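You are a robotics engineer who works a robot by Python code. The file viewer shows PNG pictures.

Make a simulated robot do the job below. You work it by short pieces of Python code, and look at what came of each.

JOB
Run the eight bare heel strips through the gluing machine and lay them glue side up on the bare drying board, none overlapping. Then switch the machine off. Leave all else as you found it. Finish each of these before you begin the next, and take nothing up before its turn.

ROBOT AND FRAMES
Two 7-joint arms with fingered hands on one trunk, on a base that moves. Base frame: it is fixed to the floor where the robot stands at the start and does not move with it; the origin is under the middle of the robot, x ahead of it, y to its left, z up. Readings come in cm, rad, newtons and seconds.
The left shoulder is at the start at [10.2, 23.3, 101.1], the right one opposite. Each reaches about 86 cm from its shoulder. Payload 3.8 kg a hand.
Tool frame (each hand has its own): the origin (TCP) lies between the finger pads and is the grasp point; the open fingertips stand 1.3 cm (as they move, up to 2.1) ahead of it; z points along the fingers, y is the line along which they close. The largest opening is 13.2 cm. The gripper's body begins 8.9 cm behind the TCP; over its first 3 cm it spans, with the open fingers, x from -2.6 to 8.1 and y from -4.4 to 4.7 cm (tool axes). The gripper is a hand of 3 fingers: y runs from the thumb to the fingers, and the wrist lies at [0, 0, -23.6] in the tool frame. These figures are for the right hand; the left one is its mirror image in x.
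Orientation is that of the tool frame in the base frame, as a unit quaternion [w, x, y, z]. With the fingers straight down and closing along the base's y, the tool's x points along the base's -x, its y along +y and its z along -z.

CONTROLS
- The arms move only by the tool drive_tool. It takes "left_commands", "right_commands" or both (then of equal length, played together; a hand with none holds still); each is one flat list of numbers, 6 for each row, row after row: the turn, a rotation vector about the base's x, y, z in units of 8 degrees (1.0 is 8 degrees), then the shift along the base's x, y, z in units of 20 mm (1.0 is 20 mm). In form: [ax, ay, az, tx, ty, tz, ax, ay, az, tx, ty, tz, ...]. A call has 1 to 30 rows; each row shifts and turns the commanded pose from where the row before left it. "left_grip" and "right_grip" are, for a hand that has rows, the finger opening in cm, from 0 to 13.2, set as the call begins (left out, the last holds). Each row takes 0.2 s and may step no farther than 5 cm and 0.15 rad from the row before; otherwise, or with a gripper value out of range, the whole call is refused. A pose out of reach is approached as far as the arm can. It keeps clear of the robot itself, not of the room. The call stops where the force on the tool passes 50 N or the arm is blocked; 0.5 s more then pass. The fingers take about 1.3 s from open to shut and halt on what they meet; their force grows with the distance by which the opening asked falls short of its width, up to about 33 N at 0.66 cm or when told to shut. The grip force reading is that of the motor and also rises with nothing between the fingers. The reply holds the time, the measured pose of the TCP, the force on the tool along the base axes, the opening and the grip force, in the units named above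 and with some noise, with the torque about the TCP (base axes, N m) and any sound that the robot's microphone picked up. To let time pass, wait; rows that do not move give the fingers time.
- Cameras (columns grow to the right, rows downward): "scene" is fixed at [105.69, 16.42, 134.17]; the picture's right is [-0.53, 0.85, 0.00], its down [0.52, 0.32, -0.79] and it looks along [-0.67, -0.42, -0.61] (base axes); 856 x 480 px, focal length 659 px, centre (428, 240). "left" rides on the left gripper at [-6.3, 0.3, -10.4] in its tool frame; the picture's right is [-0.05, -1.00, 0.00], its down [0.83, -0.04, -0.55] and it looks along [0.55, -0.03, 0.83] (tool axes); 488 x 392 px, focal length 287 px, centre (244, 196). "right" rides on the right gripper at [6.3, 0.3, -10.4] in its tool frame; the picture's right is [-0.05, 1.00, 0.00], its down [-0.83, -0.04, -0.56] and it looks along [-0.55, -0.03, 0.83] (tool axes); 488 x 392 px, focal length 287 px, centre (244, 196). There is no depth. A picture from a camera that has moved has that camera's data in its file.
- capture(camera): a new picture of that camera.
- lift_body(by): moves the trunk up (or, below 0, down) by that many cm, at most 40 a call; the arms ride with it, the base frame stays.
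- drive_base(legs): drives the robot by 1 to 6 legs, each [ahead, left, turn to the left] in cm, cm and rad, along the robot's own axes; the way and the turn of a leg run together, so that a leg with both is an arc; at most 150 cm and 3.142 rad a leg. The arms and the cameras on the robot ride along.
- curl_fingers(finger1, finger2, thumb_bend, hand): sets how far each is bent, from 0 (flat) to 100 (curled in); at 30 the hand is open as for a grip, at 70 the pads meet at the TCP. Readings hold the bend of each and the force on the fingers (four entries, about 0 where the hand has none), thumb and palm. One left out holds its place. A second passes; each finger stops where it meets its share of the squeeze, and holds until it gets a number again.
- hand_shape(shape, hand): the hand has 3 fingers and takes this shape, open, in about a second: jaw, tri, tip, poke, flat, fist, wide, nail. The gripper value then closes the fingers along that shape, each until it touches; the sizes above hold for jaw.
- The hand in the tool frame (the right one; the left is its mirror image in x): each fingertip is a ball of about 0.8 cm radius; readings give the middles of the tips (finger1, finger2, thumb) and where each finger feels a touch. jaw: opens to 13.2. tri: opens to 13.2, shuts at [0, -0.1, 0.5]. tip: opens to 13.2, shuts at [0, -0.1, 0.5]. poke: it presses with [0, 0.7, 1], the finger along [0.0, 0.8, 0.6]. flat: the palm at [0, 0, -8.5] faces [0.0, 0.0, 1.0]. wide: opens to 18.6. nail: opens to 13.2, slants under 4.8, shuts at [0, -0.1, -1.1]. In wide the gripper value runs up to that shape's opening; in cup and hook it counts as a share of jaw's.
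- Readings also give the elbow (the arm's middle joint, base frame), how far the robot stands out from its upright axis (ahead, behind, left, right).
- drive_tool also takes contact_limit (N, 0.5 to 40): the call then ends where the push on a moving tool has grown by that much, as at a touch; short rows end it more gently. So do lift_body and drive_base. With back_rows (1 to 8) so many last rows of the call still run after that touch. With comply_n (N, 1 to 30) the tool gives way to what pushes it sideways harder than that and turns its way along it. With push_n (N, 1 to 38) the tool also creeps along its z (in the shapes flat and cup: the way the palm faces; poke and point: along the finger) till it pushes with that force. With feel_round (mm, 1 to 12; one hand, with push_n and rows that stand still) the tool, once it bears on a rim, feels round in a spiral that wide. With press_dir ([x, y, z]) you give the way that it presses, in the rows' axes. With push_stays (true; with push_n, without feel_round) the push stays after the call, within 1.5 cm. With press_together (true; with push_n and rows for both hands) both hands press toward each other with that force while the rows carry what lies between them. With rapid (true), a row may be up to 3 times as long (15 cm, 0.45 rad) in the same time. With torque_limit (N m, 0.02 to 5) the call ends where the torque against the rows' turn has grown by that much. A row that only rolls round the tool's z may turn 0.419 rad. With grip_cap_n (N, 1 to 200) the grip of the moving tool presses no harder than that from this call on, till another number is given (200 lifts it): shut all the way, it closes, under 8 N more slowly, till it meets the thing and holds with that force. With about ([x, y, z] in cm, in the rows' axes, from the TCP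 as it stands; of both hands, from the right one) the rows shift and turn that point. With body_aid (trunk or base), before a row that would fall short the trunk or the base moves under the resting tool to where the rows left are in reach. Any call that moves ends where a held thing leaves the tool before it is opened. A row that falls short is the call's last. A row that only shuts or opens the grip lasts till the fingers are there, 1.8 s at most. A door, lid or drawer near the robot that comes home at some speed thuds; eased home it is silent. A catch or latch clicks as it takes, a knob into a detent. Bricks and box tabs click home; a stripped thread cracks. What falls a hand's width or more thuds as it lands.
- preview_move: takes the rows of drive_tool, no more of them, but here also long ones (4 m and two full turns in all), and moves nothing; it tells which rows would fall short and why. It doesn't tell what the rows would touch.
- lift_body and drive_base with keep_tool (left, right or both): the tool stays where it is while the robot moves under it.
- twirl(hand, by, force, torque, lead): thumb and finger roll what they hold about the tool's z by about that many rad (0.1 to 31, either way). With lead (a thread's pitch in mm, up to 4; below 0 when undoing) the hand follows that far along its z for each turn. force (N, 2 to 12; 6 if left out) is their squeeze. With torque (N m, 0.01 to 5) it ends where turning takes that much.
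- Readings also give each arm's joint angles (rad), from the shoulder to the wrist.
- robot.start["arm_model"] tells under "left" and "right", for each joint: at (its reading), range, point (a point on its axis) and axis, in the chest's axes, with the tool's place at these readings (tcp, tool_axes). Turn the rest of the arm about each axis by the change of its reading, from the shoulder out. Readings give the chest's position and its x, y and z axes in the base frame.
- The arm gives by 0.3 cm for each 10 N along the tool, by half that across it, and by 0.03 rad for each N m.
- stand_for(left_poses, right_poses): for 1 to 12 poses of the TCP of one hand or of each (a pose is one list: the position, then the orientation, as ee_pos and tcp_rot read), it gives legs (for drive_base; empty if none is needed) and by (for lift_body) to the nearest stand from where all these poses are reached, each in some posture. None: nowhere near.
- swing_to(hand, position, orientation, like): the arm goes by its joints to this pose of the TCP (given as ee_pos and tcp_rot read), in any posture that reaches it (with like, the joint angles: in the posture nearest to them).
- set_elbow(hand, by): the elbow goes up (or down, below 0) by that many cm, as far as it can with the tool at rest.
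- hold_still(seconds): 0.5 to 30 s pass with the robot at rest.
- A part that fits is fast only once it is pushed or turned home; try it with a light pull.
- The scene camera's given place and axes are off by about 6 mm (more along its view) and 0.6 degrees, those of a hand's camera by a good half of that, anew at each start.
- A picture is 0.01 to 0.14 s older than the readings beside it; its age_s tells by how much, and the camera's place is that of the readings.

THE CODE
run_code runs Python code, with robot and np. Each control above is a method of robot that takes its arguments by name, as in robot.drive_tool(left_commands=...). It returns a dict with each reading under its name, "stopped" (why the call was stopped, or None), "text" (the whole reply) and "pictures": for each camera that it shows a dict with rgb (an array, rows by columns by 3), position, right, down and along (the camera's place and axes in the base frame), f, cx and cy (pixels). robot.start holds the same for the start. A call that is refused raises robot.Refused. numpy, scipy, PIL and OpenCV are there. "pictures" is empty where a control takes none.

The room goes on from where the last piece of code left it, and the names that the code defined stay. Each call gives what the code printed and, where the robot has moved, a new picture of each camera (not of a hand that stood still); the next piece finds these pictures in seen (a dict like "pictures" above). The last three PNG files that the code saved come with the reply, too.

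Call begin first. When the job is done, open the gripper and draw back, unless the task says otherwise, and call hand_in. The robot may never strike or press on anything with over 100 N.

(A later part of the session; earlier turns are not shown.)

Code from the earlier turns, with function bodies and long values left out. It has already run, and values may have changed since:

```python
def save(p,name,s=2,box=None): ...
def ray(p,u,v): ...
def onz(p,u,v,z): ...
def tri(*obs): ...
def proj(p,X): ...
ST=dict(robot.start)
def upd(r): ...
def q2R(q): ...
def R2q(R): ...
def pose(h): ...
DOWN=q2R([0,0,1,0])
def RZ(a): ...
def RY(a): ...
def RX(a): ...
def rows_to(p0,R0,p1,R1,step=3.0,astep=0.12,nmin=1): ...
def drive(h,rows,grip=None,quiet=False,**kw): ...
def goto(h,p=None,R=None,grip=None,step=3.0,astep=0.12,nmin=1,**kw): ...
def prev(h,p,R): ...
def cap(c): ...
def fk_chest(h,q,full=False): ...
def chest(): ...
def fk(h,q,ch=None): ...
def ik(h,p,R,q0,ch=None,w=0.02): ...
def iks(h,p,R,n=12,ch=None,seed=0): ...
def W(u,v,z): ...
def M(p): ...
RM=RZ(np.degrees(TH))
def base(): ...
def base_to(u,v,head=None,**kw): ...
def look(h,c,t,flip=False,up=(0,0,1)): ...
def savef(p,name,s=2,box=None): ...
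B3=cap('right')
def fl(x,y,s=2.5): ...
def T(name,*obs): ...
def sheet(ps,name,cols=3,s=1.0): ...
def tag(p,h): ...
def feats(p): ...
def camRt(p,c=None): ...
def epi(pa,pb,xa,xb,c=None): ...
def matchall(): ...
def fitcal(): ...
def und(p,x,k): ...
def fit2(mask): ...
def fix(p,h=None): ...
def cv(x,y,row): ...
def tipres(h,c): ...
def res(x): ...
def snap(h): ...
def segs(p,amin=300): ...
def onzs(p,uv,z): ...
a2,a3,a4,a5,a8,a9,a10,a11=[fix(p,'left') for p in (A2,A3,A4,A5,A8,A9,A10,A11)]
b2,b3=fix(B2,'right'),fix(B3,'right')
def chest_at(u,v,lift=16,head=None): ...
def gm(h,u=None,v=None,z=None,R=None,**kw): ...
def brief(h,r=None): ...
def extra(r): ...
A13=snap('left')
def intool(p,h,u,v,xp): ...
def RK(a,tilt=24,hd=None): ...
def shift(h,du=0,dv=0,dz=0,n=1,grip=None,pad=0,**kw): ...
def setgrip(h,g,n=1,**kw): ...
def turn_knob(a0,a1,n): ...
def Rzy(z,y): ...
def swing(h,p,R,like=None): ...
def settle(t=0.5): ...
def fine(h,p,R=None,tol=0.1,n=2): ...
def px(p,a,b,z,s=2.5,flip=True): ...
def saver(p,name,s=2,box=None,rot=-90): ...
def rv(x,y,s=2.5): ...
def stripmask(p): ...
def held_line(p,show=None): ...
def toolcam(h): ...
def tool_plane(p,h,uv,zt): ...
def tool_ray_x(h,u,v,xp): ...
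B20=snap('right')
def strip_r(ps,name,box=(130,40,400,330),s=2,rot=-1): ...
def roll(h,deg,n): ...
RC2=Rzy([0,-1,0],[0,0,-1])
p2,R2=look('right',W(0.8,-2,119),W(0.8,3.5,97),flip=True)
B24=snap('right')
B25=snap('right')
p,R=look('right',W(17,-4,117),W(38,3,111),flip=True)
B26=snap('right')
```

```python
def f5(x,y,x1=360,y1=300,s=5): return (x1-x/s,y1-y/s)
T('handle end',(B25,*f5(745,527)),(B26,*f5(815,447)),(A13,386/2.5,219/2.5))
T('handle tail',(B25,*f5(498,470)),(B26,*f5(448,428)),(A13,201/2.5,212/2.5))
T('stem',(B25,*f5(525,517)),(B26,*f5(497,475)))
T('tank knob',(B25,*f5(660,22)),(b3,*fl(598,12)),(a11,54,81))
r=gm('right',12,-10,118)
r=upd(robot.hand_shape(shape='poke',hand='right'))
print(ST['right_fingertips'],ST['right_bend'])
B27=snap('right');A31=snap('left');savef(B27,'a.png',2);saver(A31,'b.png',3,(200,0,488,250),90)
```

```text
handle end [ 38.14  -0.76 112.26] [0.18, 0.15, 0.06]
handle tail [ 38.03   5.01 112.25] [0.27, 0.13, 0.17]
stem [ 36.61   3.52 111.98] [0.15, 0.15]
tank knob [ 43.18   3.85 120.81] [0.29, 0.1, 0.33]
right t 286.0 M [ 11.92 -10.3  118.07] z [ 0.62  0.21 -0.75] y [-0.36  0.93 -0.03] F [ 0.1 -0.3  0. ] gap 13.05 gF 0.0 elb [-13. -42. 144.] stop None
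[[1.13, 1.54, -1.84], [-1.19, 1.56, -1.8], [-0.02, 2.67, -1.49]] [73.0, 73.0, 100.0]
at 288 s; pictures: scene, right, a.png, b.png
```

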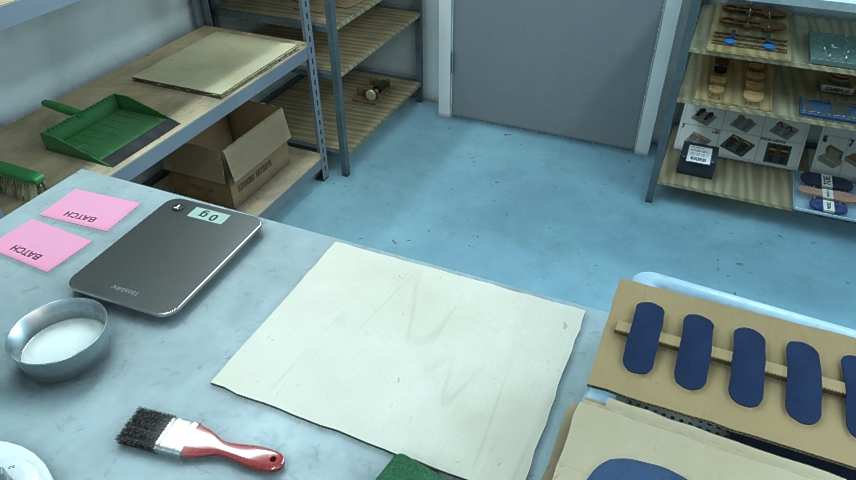

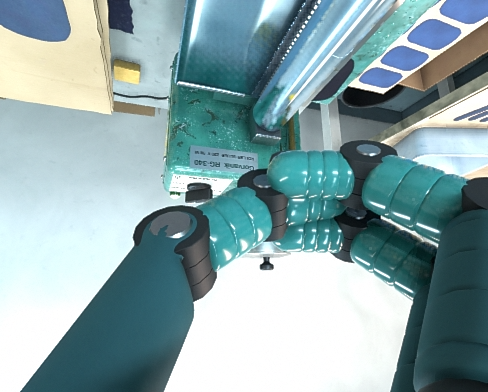

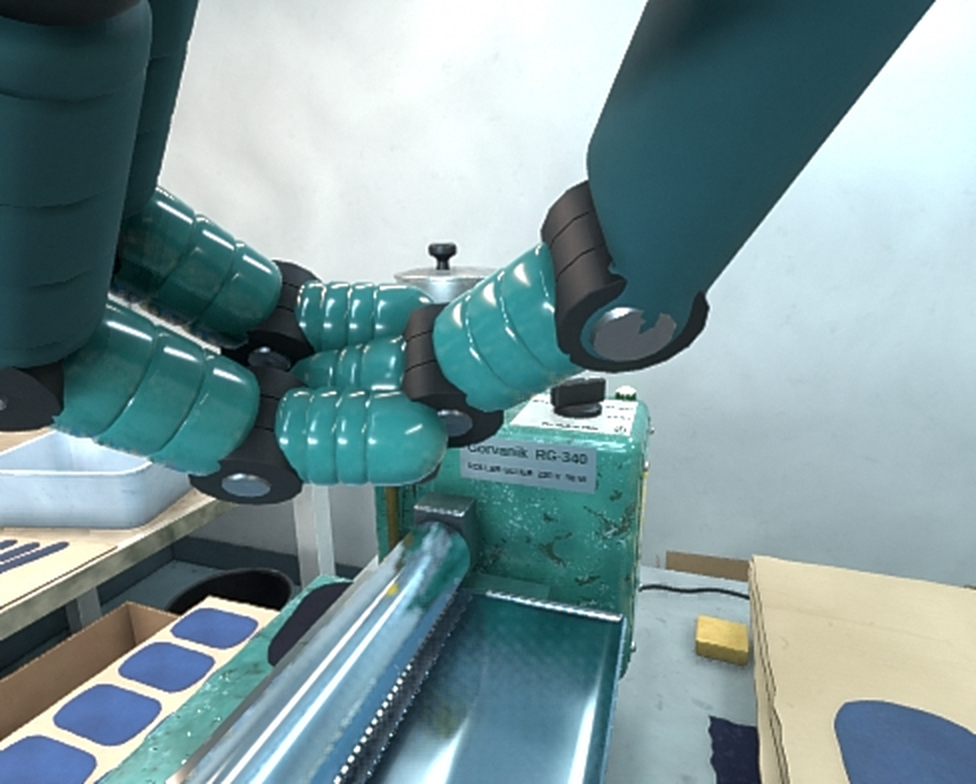

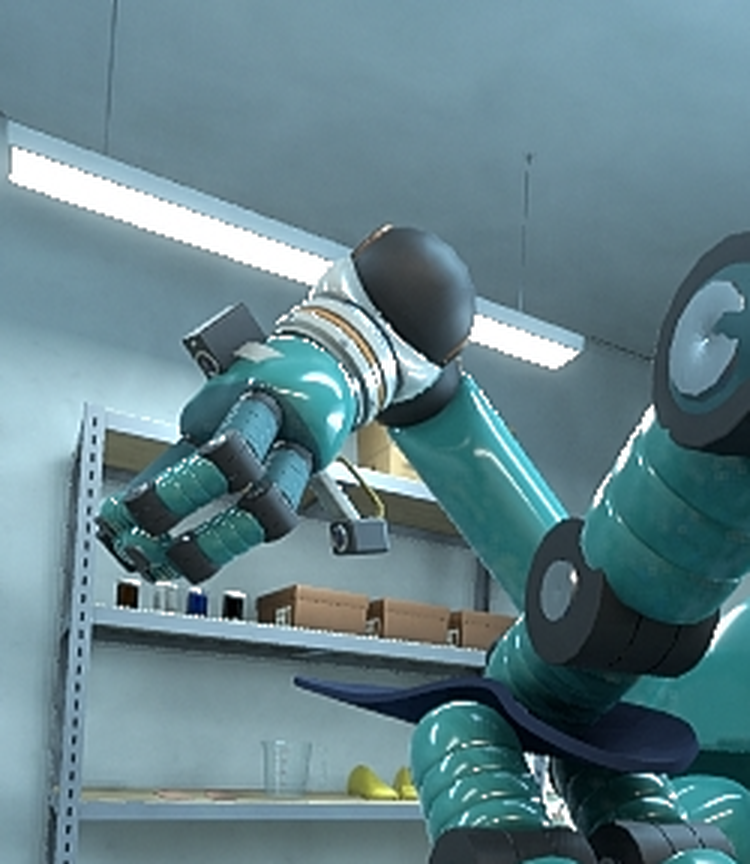

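```python
r=upd(robot.hand_shape(shape='jaw',hand='right'))
r=upd(robot.curl_fingers(finger1=100,finger2=100,thumb_bend=62,hand='right'));extra(r)
print(ST['right_fingertips'],ST['right_bend'])
r=gm('left',2,22,112,RC2,step=2)
RT=RM*RZ(20)*RY(-42)*RZ(90)*DOWN
r=gm('right',12,-10,120,RT)
print(ST['right_joint angles'],ST['right_fingertips'])
r=base_to(-29.5,-9)
def tipgo(h,k,u,v,z,R,**kw):
    return goto(h,W(u,v,z)-R.apply(ST[h+'_fingertips'][k]),R,**kw)
def tipM(h,k):
    P,R=pose(h);return M(P+R.apply(ST[h+'_fingertips'][k]))
r=tipgo('right',2,39.8,-0.1,116.5,RT)
print([tipM('right',k) for k in range(3)],ST['right_joint angles'])
B28=snap('right');saver(B28,'a.png',2.5,None,-90)
```

```text
[[1.18, 4.53, 1.12], [-1.23, 4.59, 1.1], [0.04, -5.15, 1.16]] [46.0, 46.0, 34.0]
left t 293.6 M [  2.05  22.35 111.89] z [ 0. -1. -0.] y [-0.  0. -1.] F [-0.2  0.4 -0.5] gap 0.0 gF 5.1 elb [-27.  42. 109.] stop None
right t 296.7 M [ 12.07  -9.85 119.96] z [ 0.63  0.22 -0.74] y [-0.7  -0.25 -0.67] F [-1.  -0.4  0.4] gap 1.02 gF 0.0 elb [-13. -43. 143.] stop None
[2.63, 0.876, -1.824, 1.901, 1.655, -0.967, -1.861] [[1.17, -2.04, -2.14], [-1.16, -2.11, -2.15], [-0.03, -1.82, 0.05]]
base [-29.7  -8.7   0. ] 0.145 stop None t 298.5
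right t 300.5 M [ 38.87  -0.49 115.22] z [ 0.63  0.23 -0.75] y [-0.7  -0.26 -0.67] F [-0.6  0.4  0.2] gap 2.55 gF 0.0 elb [  4. -28. 133.] stop None
[array([ 38.02,  -2.09, 119.97]), array([ 37.28,   0.12, 119.88]), array([ 39.44,  -0.24, 116.48])] [2.283, 0.466, -1.775, 0.995, 1.763, -0.916, -2.416]
at 301 s; pictures: scene, right, left, a.png
```

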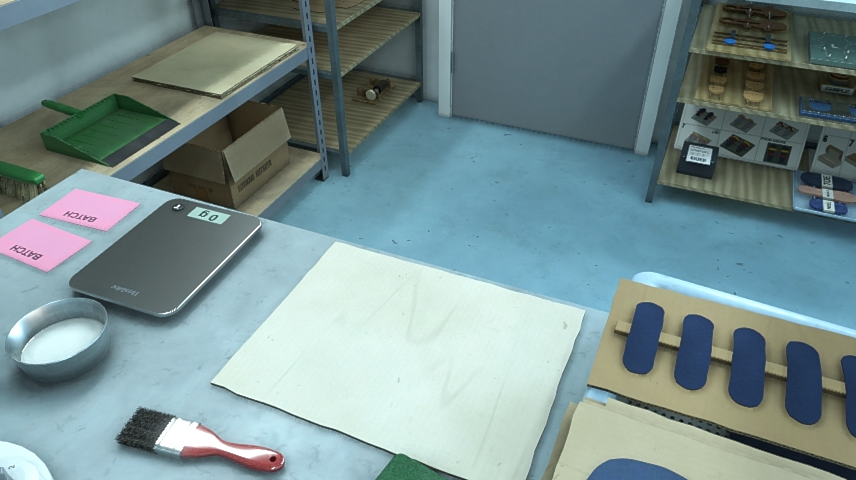

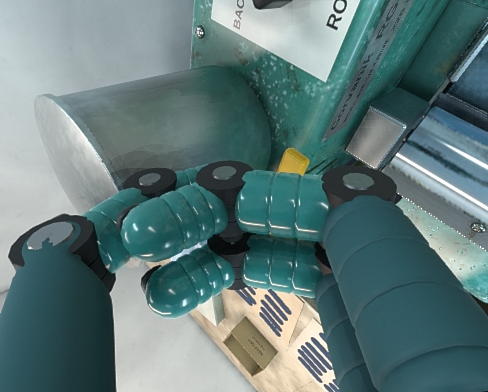

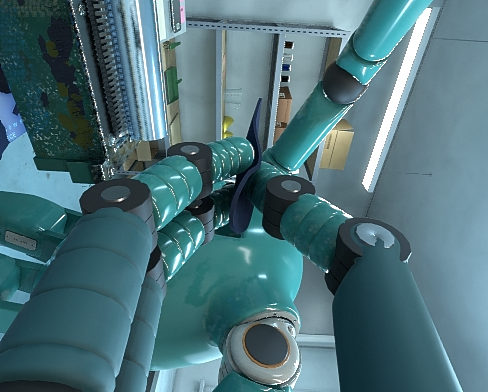

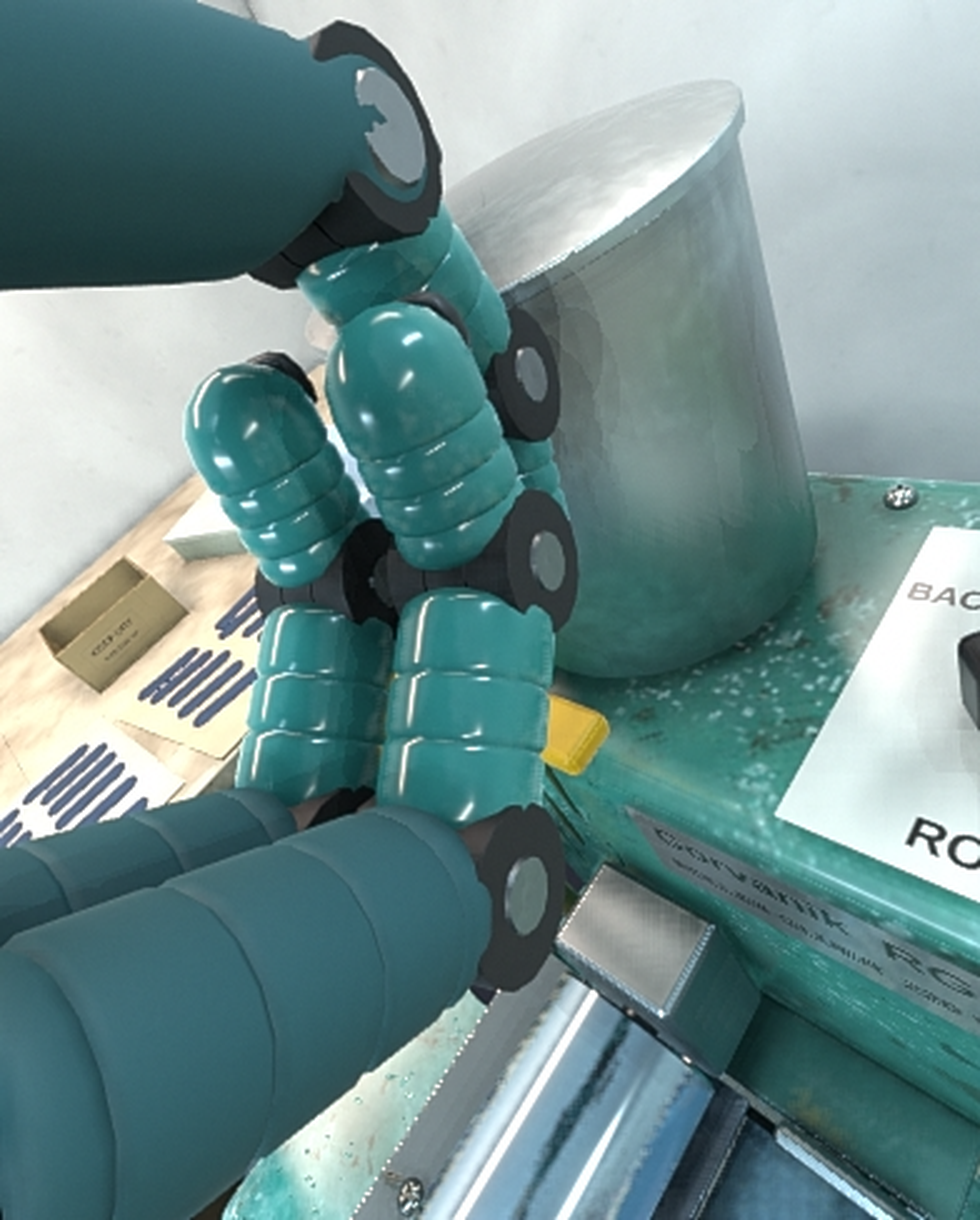

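```python
r=shift('right',du=-6,dz=5,n=3)
r=drive('right',[[0]*6]*6,grip=3.5,grip_cap_n=200);settle(1.0)
print(ST['right_fingertips'],ST['right_shape'])
r=tipgo('right',2,39.9,0.0,117.5,RT)
settle()
print([tipM('right',k) for k in range(3)])
B29=snap('right');saver(B29,'a.png',2.5,None,-90)
T('handle end',(B25,*f5(745,527)),(B26,*f5(815,447)),(B28,*rv(592,750)))
```

```text
right t 303.7 M [ 32.84  -0.37 120.38] z [ 0.63  0.23 -0.74] y [-0.7  -0.26 -0.67] F [-0.4  0.5  0. ] gap 2.55 gF 0.1 elb [  1. -31. 138.] stop None
right t 306.7 M [ 32.86  -0.37 120.37] z [ 0.63  0.23 -0.74] y [-0.7  -0.26 -0.67] F [ 0.5 -0.7  0.3] gap 3.5 gF 0.1 elb [  1. -30. 138.] stop None
[[1.1, 2.65, 0.52], [-1.2, 2.46, 0.48], [0.06, -2.76, 0.34]] jaw
right t 309.0 M [ 37.7   -0.86 115.91] z [ 0.63  0.23 -0.74] y [-0.7  -0.26 -0.67] F [ 0.7 -0.3  0.2] gap 3.5 gF 0.0 elb [  3. -29. 134.] stop None
[array([ 36.55,  -2.43, 113.74]), array([ 35.87,  -0.24, 113.9 ]), array([ 39.86,  -0.11, 117.49])]
handle end [ 38.07  -0.76 112.28] [0.18, 0.14, 0.05]
at 310 s; pictures: scene, right, a.png
```

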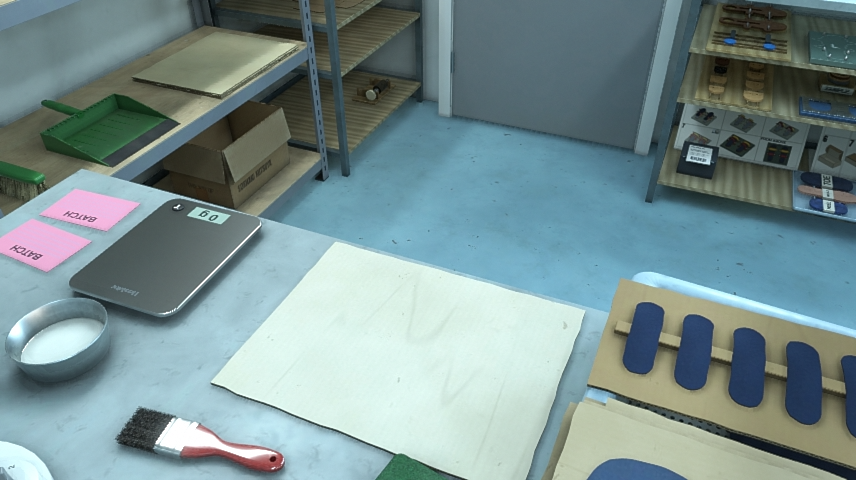

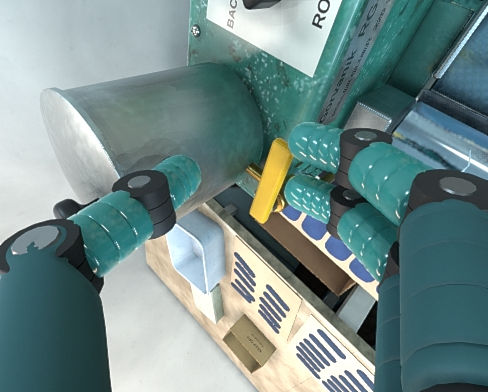

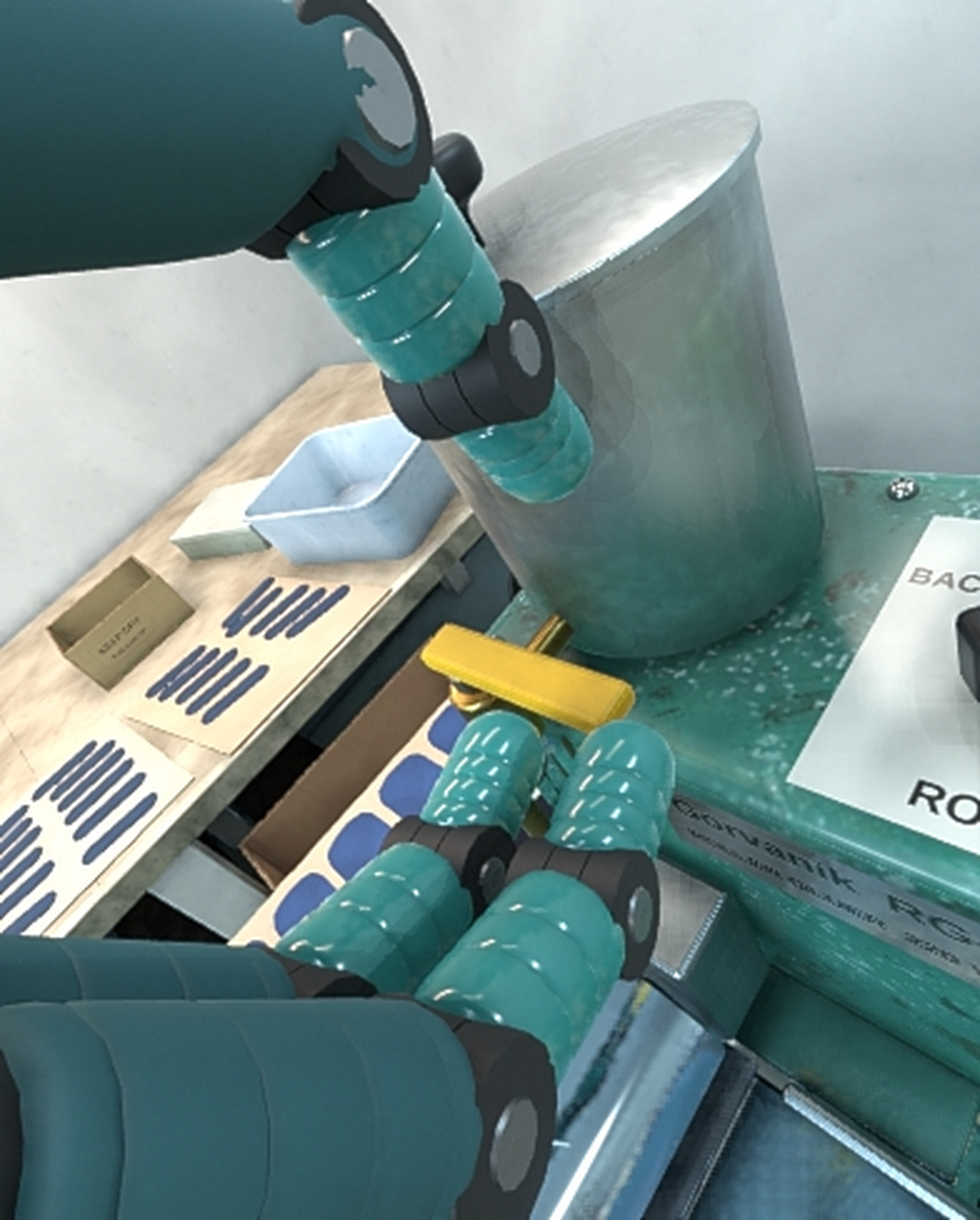

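```python
r=tipgo('right',2,39.9,0.1,112.2,RT,step=0.5,contact_limit=4)
B30=snap('right')
PIV=np.array([38.05,4.2])
def tappt(th,side=1,rad=4.1,off=1.3):
    t=np.radians(th);return PIV+rad*np.array([-np.sin(t),-np.cos(t)])+side*off*np.array([np.cos(t),-np.sin(t)])
def path_rows(pts):
    return [[0,0,0]+[float(x) for x in (W(*b)-W(*a))/2] for a,b in zip(pts[:-1],pts[1:])]
if not r['stopped']:
    pts=[tipM('right',2)]+[np.r_[tappt(t),112.2] for t in np.arange(0,41,5)]
    r=drive('right',path_rows(pts),contact_limit=14)
    print(tipM('right',2),ST['right_finger forces'],ST['right_fingertips'])
B31=snap('right')
strip_r([B30,B31],'a.png',(100,40,400,330),2.5)
```

```text
right t 314.3 M [ 37.86  -0.59 110.48] z [ 0.63  0.23 -0.74] y [-0.7  -0.26 -0.67] F [ 0.3  0.2 -0.8] gap 3.5 gF 0.0 elb [  4. -29. 132.] stop None
   >> stopped in row 6 (right hand): the force on the tool changed by as much as was asked; the commanded pose now lies on the row's line, as far along as the tool got
right t 316.2 M [ 36.94  -0.81 110.93] z [ 0.63  0.23 -0.74] y [-0.7  -0.24 -0.67] F [14.1  4.2  3.6] gap 3.74 gF 0.1 elb [  4. -30. 134.] stop stopped in row 6 (right hand): the force on the tool changed by as much as was asked; the commanded pose now lies on the row's line, as far along as the tool got
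[ 39.39   0.02 112.61] [0.1, 0.0, 0.0, 0.1, 13.6, 0.0] [[1.1, 2.65, 0.52], [-1.2, 2.46, 0.48], [0.02, -3.04, 0.48]]
at 316 s; pictures: scene, right, a.png
```

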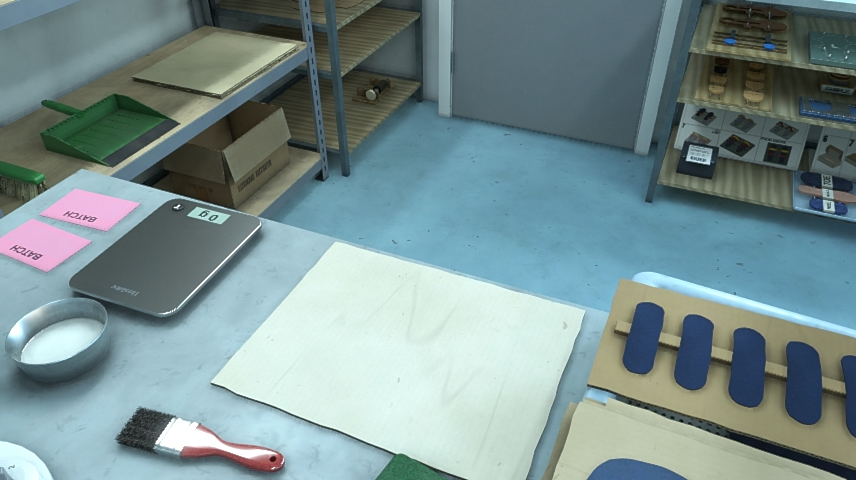

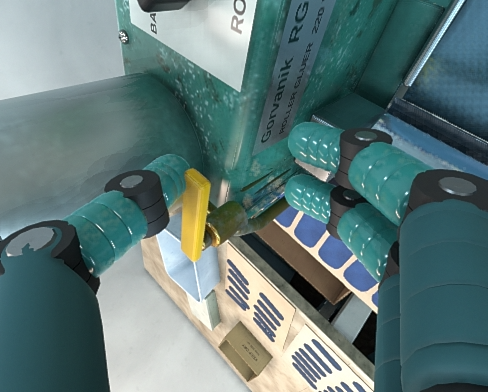

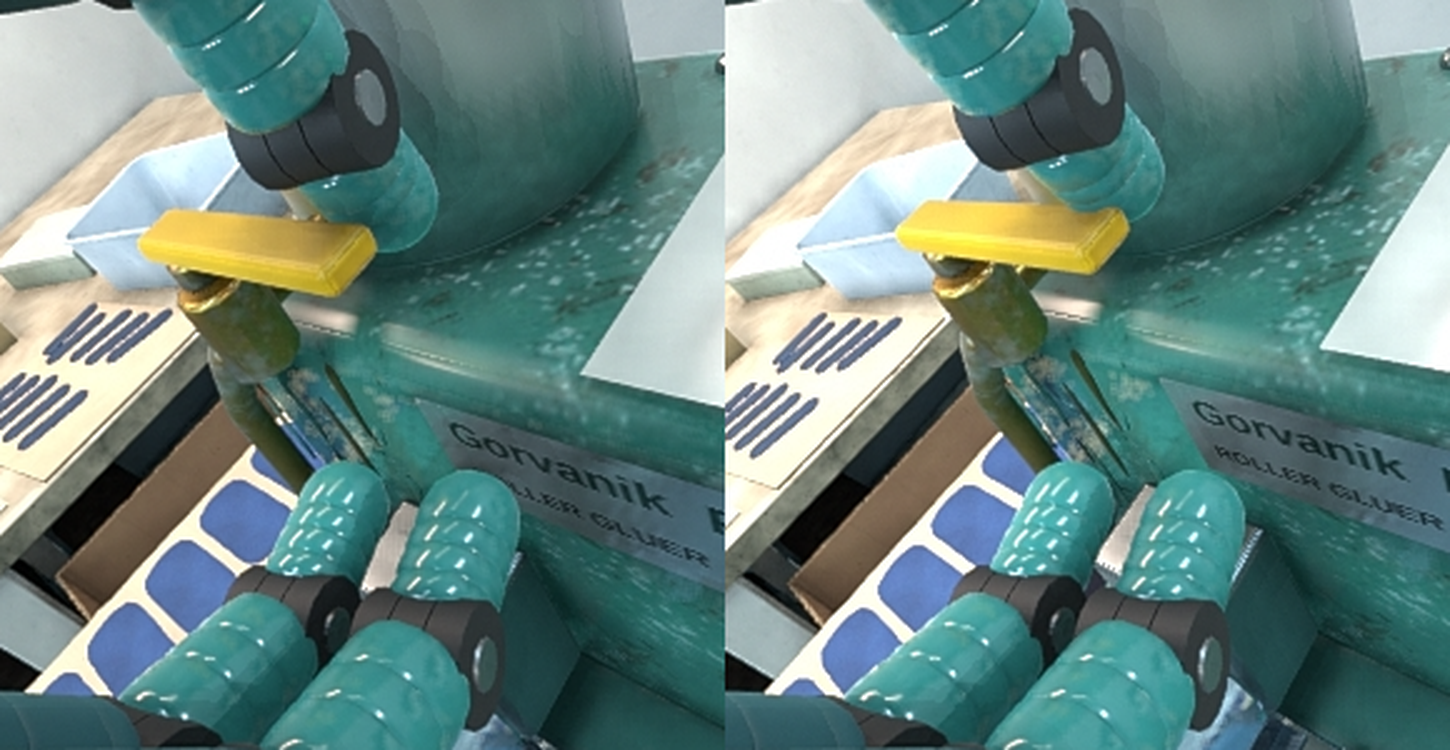

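```python
r=shift('right',du=1.0,n=2)
r=shift('right',dz=3.0,n=3)
r=shift('right',du=-4.0,n=3)
r=tipgo('right',2,36.0,0.1,112.4,RT,step=0.7,contact_limit=4)
B32=snap('right')
if not r['stopped']:
    r=shift('right',du=2.2,n=11,contact_limit=9)
    print(tipM('right',2),ST['right_finger forces'])
B33=snap('right')
strip_r([B32,B33],'a.png',(100,40,400,330),2.5)
```

```text
right t 319.2 M [ 37.8   -1.   111.19] z [ 0.63  0.23 -0.74] y [-0.7  -0.24 -0.67] F [10.6  2.   5.3] gap 3.2 gF 0.1 elb [  4. -29. 132.] stop None
right t 320.3 M [ 37.25  -1.03 113.7 ] z [ 0.63  0.23 -0.74] y [-0.7  -0.25 -0.67] F [ 1.2 -0.5 -0.2] gap 3.32 gF 0.0 elb [  4. -30. 133.] stop None
right t 321.4 M [ 33.41  -1.15 113.72] z [ 0.63  0.23 -0.74] y [-0.7  -0.25 -0.67] F [-0.1  0.5 -1. ] gap 3.42 gF 0.0 elb [  2. -31. 136.] stop None
right t 323.1 M [ 33.8   -0.41 111.06] z [ 0.63  0.23 -0.74] y [-0.7  -0.25 -0.67] F [ 0.6 -0.3 -0.4] gap 3.42 gF 0.1 elb [  3. -30. 134.] stop None
   >> stopped in row 8 (right hand): the force on the tool changed by as much as was asked; the commanded pose now lies on the row's line, as far along as the tool got
right t 325.5 M [ 34.68  -0.28 110.95] z [ 0.63  0.23 -0.74] y [-0.69 -0.26 -0.67] F [-7.8 -2.4 -1.5] gap 3.26 gF 0.1 elb [  3. -30. 134.] stop stopped in row 8 (right hand): the force on the tool changed by as much as was asked; the commanded pose now lies on the row's line, as far along as the tool got
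[ 36.64   0.36 112.3 ] [0.0, 0.0, 0.0, 0.0, 7.6, 0.0]
at 326 s; pictures: scene, right, a.png
```

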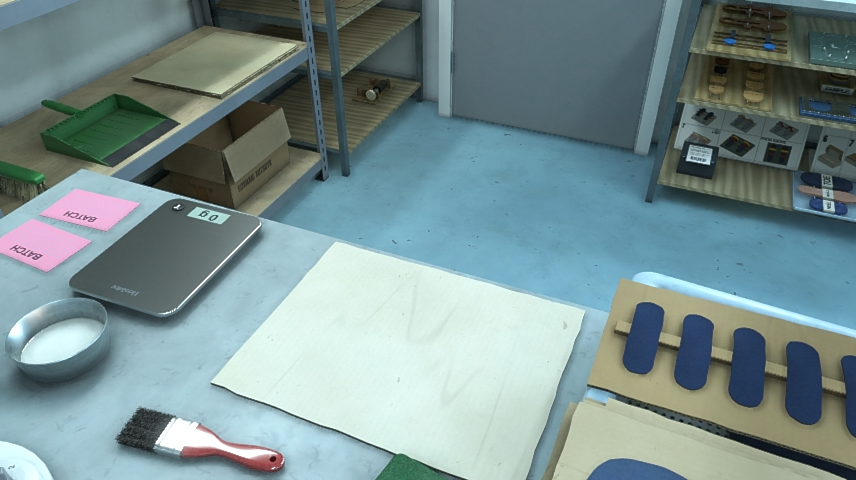

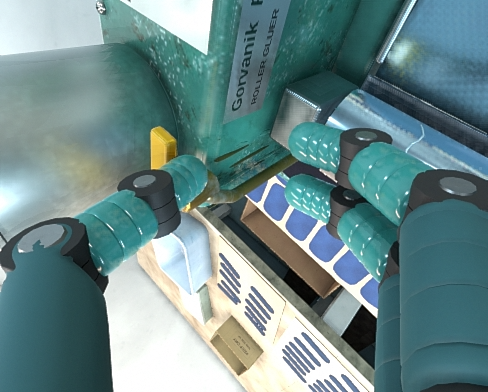

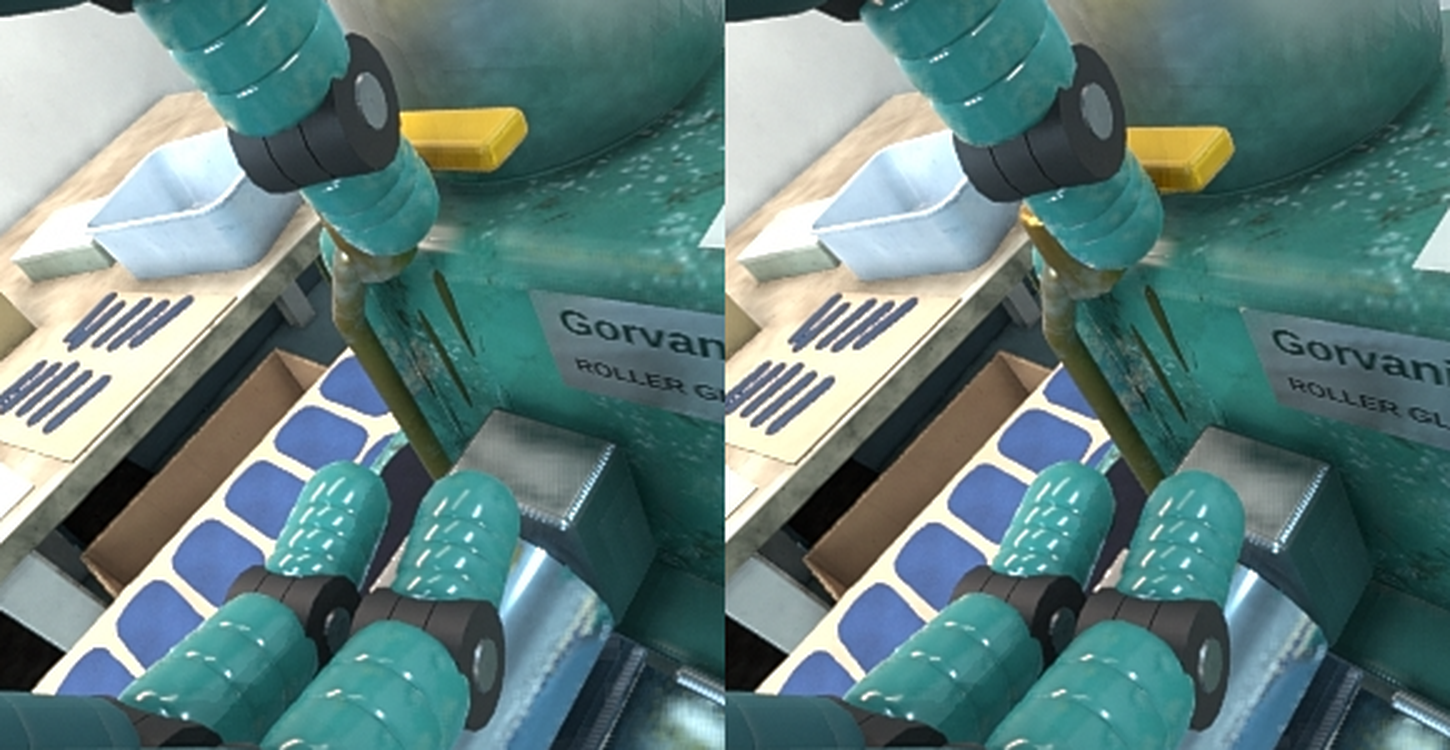

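```python
r=shift('right',du=-3,n=3)
r=shift('right',du=-10,dv=-8,dz=6,n=5)
B34=snap('right')
r=gm('right',6,-30,118,RM*RZ(60)*DOWN,grip=8)
r=base_to(-38,-30)
brief('left');brief('right')
savef(B34,'a.png',2)
```

```text
right t 328.7 M [ 32.04  -0.4  111.02] z [ 0.63  0.23 -0.74] y [-0.7  -0.26 -0.67] F [-0.5  0.6  0.2] gap 3.45 gF 0.1 elb [  3. -31. 135.] stop None
right t 330.2 M [ 21.93  -8.46 116.91] z [ 0.63  0.23 -0.74] y [-0.7  -0.26 -0.67] F [-0.4  0.3  0.7] gap 3.45 gF 0.1 elb [ -4. -41. 141.] stop None
right t 332.8 M [  5.87 -29.79 118.22] z [ 0.  0. -1.] y [-0.87  0.5  -0.  ] F [0.1 0.8 0.1] gap 8.0 gF 0.0 elb [-12. -54. 138.] stop None
base [-38.4  -30.23   0.  ] 0.131 stop None t 336.0
left t 336.0 M [  1.55   4.37 111.97] z [-0.01 -1.   -0.01] y [-0.    0.01 -1.  ] F [ 0.3 -0.6 -0.3] gap 0.0 gF 4.8 elb [-27.  25. 109.] stop None
right t 336.0 M [ -2.57 -51.73 118.3 ] z [ 0. -0. -1.] y [-0.86  0.51 -0.  ] F [-0.5 -0.8 -0.9] gap 8.0 gF 0.1 elb [-20. -75. 139.] stop None
at 336 s; pictures: scene, right, left, a.png
```

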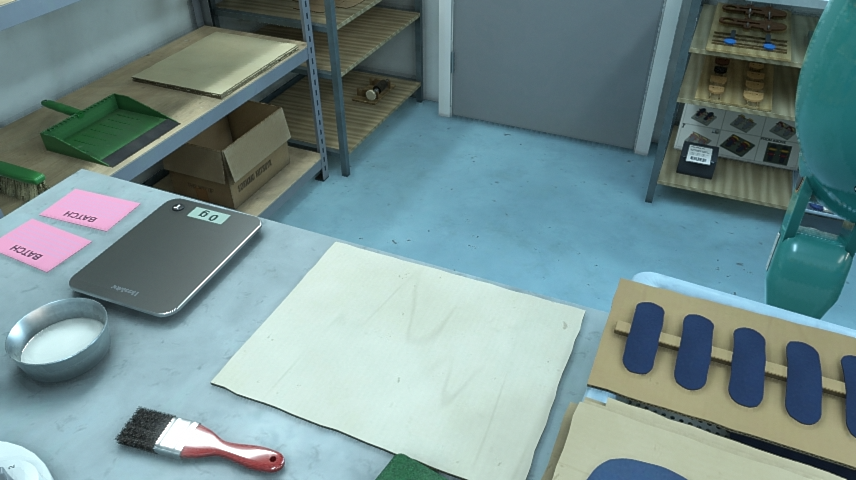

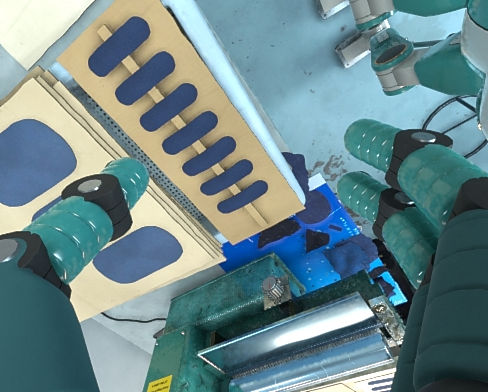

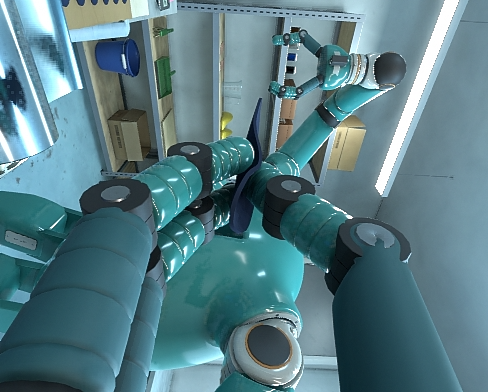

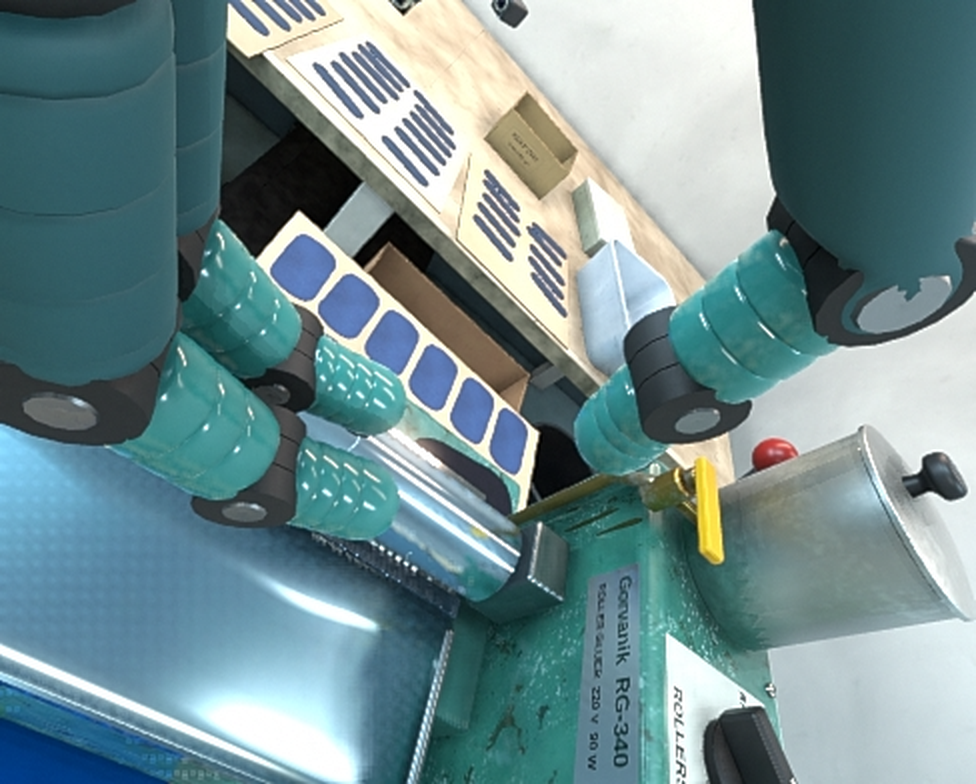

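```python
r=gm('left',10,-18,111,RC2,step=2)
p,R=look('right',W(9.5,-32,129),W(10,-23,110),flip=True);print(M(p),R.apply([0,0,1]))
r=gm('right',6,-40,122,R,grip=13.2)
r=goto('right',p,R)
C1=snap('right')
r=roll('left',-180,14)
C2=snap('right')
r=roll('left',180,14)
C3=snap('right')
strip_r([C1,C2,C3],'a.png',(150,60,340,330),3,2)
```

```text
left t 340.9 M [ 10.32 -17.89 110.98] z [ 0. -1.  0.] y [ 0. -0. -1.] F [ 0.   0.1 -0.4] gap 0.0 gF 4.9 elb [-16.  18. 104.] stop None
[  9.92 -27.17 117.86] [ 0.01 -0.15 -0.99]
right t 342.4 M [  6.05 -39.84 121.96] z [-0.01 -0.14 -0.99] y [-1.    0.    0.01] F [-0.9  0.3 -1.1] gap 13.0 gF 0.0 elb [-11. -61. 141.] stop None
right t 344.0 M [  9.96 -27.48 117.83] z [-0.01 -0.14 -0.99] y [-1.    0.    0.01] F [-0.3 -1.   0.5] gap 13.0 gF 0.1 elb [ -8. -48. 137.] stop None
left t 347.3 M [ 10.28 -18.06 110.87] z [ 0.01 -1.    0.01] y [-0.    0.01  1.  ] F [-0.3  0.5  0.3] gap 0.0 gF 4.6 elb [-15.  20. 116.] stop None
left t 350.6 M [ 10.16 -18.02 110.95] z [ 0.01 -1.    0.02] y [ 0.01 -0.02 -1.  ] F [ 0.2 -0.5 -0.3] gap 0.0 gF 5.5 elb [-16.  18. 104.] stop None
at 351 s; pictures: scene, right, left, a.png
```

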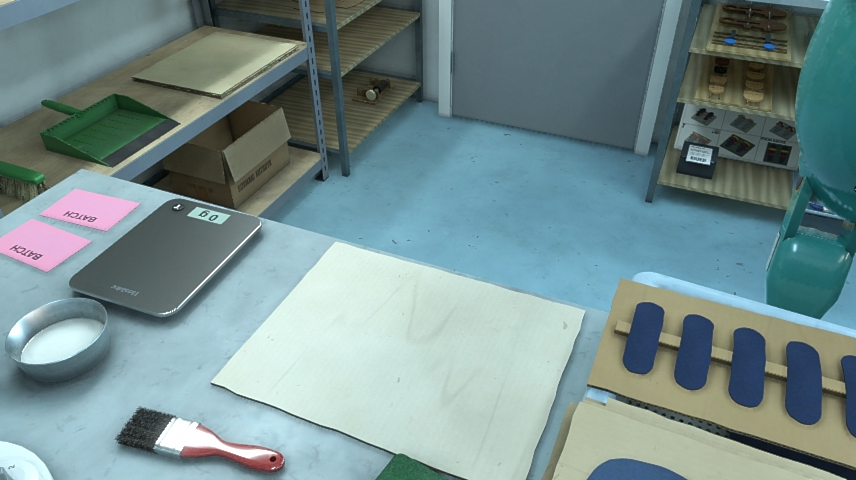

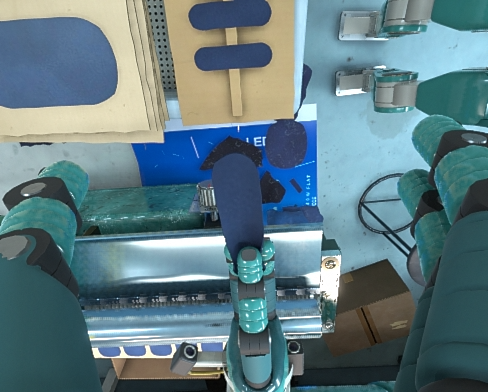

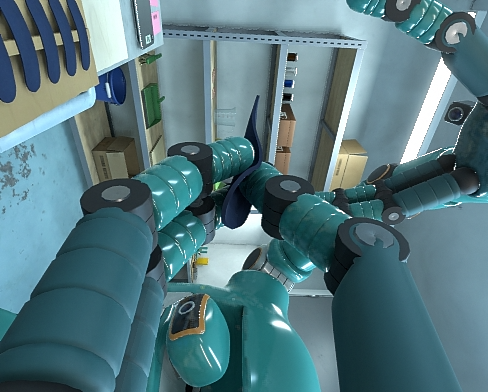

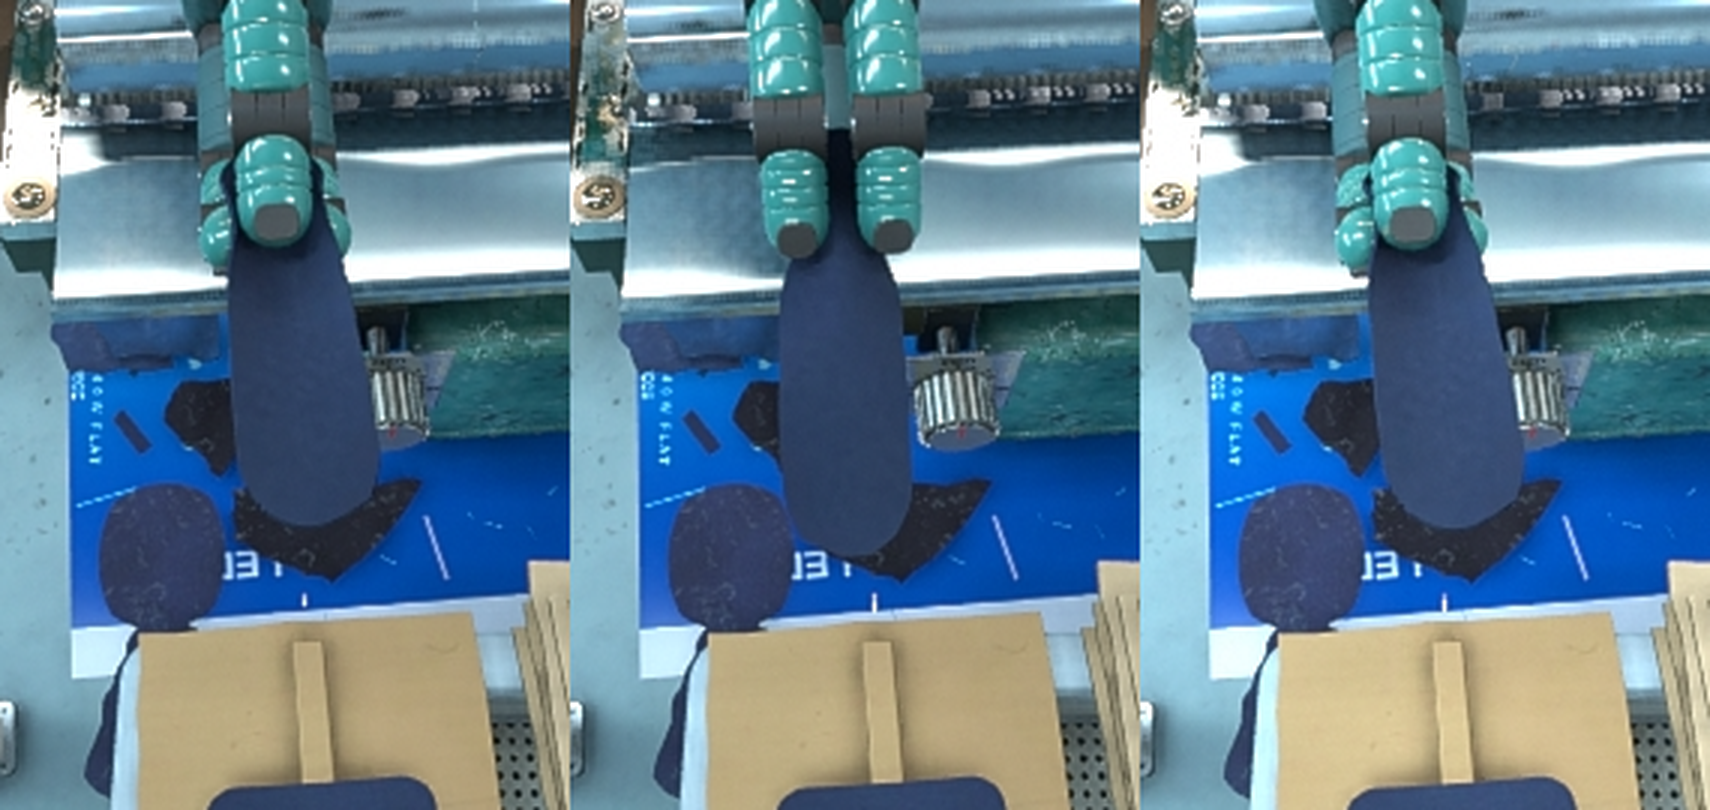

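```python
r=gm('right',4,-58,116,RM*RZ(60)*DOWN)
r=base_to(-44,-42)
def RLf(pitch,yaw=0):
    t=np.radians(pitch);return RZ(yaw)*Rzy([np.cos(t),0,-np.sin(t)],[0,0,-1])
prev('left',W(8,-27,108),RLf(35))
r=gm('left',8,-27,108,RLf(35),step=2,astep=0.1)
print(ST['left_joint angles'])
r=gm('left',8,-27,94,RLf(35),step=2)
p,R=look('right',W(8,-58,106),W(11,-27,87),flip=True);print(M(p),R.apply([0,0,1]))
r=goto('right',p,R)
C4=snap('right');savef(C4,'a.png',4,(100,80,400,330))
```

```text
right t 355.4 M [  3.83 -57.75 116.1 ] z [-0.   -0.01 -1.  ] y [-0.86  0.5   0.  ] F [ 0.3 -0.2 -0.7] gap 13.0 gF 0.0 elb [-19. -76. 137.] stop None
base [-43.77 -42.23   0.  ] 0.136 stop None t 357.5
every row is in reach
left fingertips at the last pose, as now bent (base frame): [[44.3, 44.5, 107.3], [44.7, 42.1, 107.4], [44.9, 43.4, 108.2]]
left t 362.0 M [  8.02 -26.95 108.06] z [ 0.82 -0.   -0.57] y [-0.57 -0.01 -0.82] F [-0.3  0.7  0.5] gap 0.0 gF 4.9 elb [-19.  -4. 139.] stop None
[2.485, 1.084, -2.201, 2.344, 0.775, -1.066, -1.059]
left t 364.0 M [  8.14 -27.07  94.07] z [ 0.82  0.   -0.57] y [-0.57  0.   -0.82] F [ 0.1 -0.  -0.3] gap 0.0 gF 5.1 elb [-11.  -7. 130.] stop None
[  9.13 -47.91  99.34] [-0.02  0.42 -0.91]
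right t 366.5 M [  9.05 -47.9   99.29] z [ 0.04  0.42 -0.91] y [-1.    0.05 -0.02] F [ 0.7 -0.4  0.2] gap 13.0 gF 0.1 elb [-11. -79. 128.] stop None
at 367 s; pictures: scene, right, left, a.png
```

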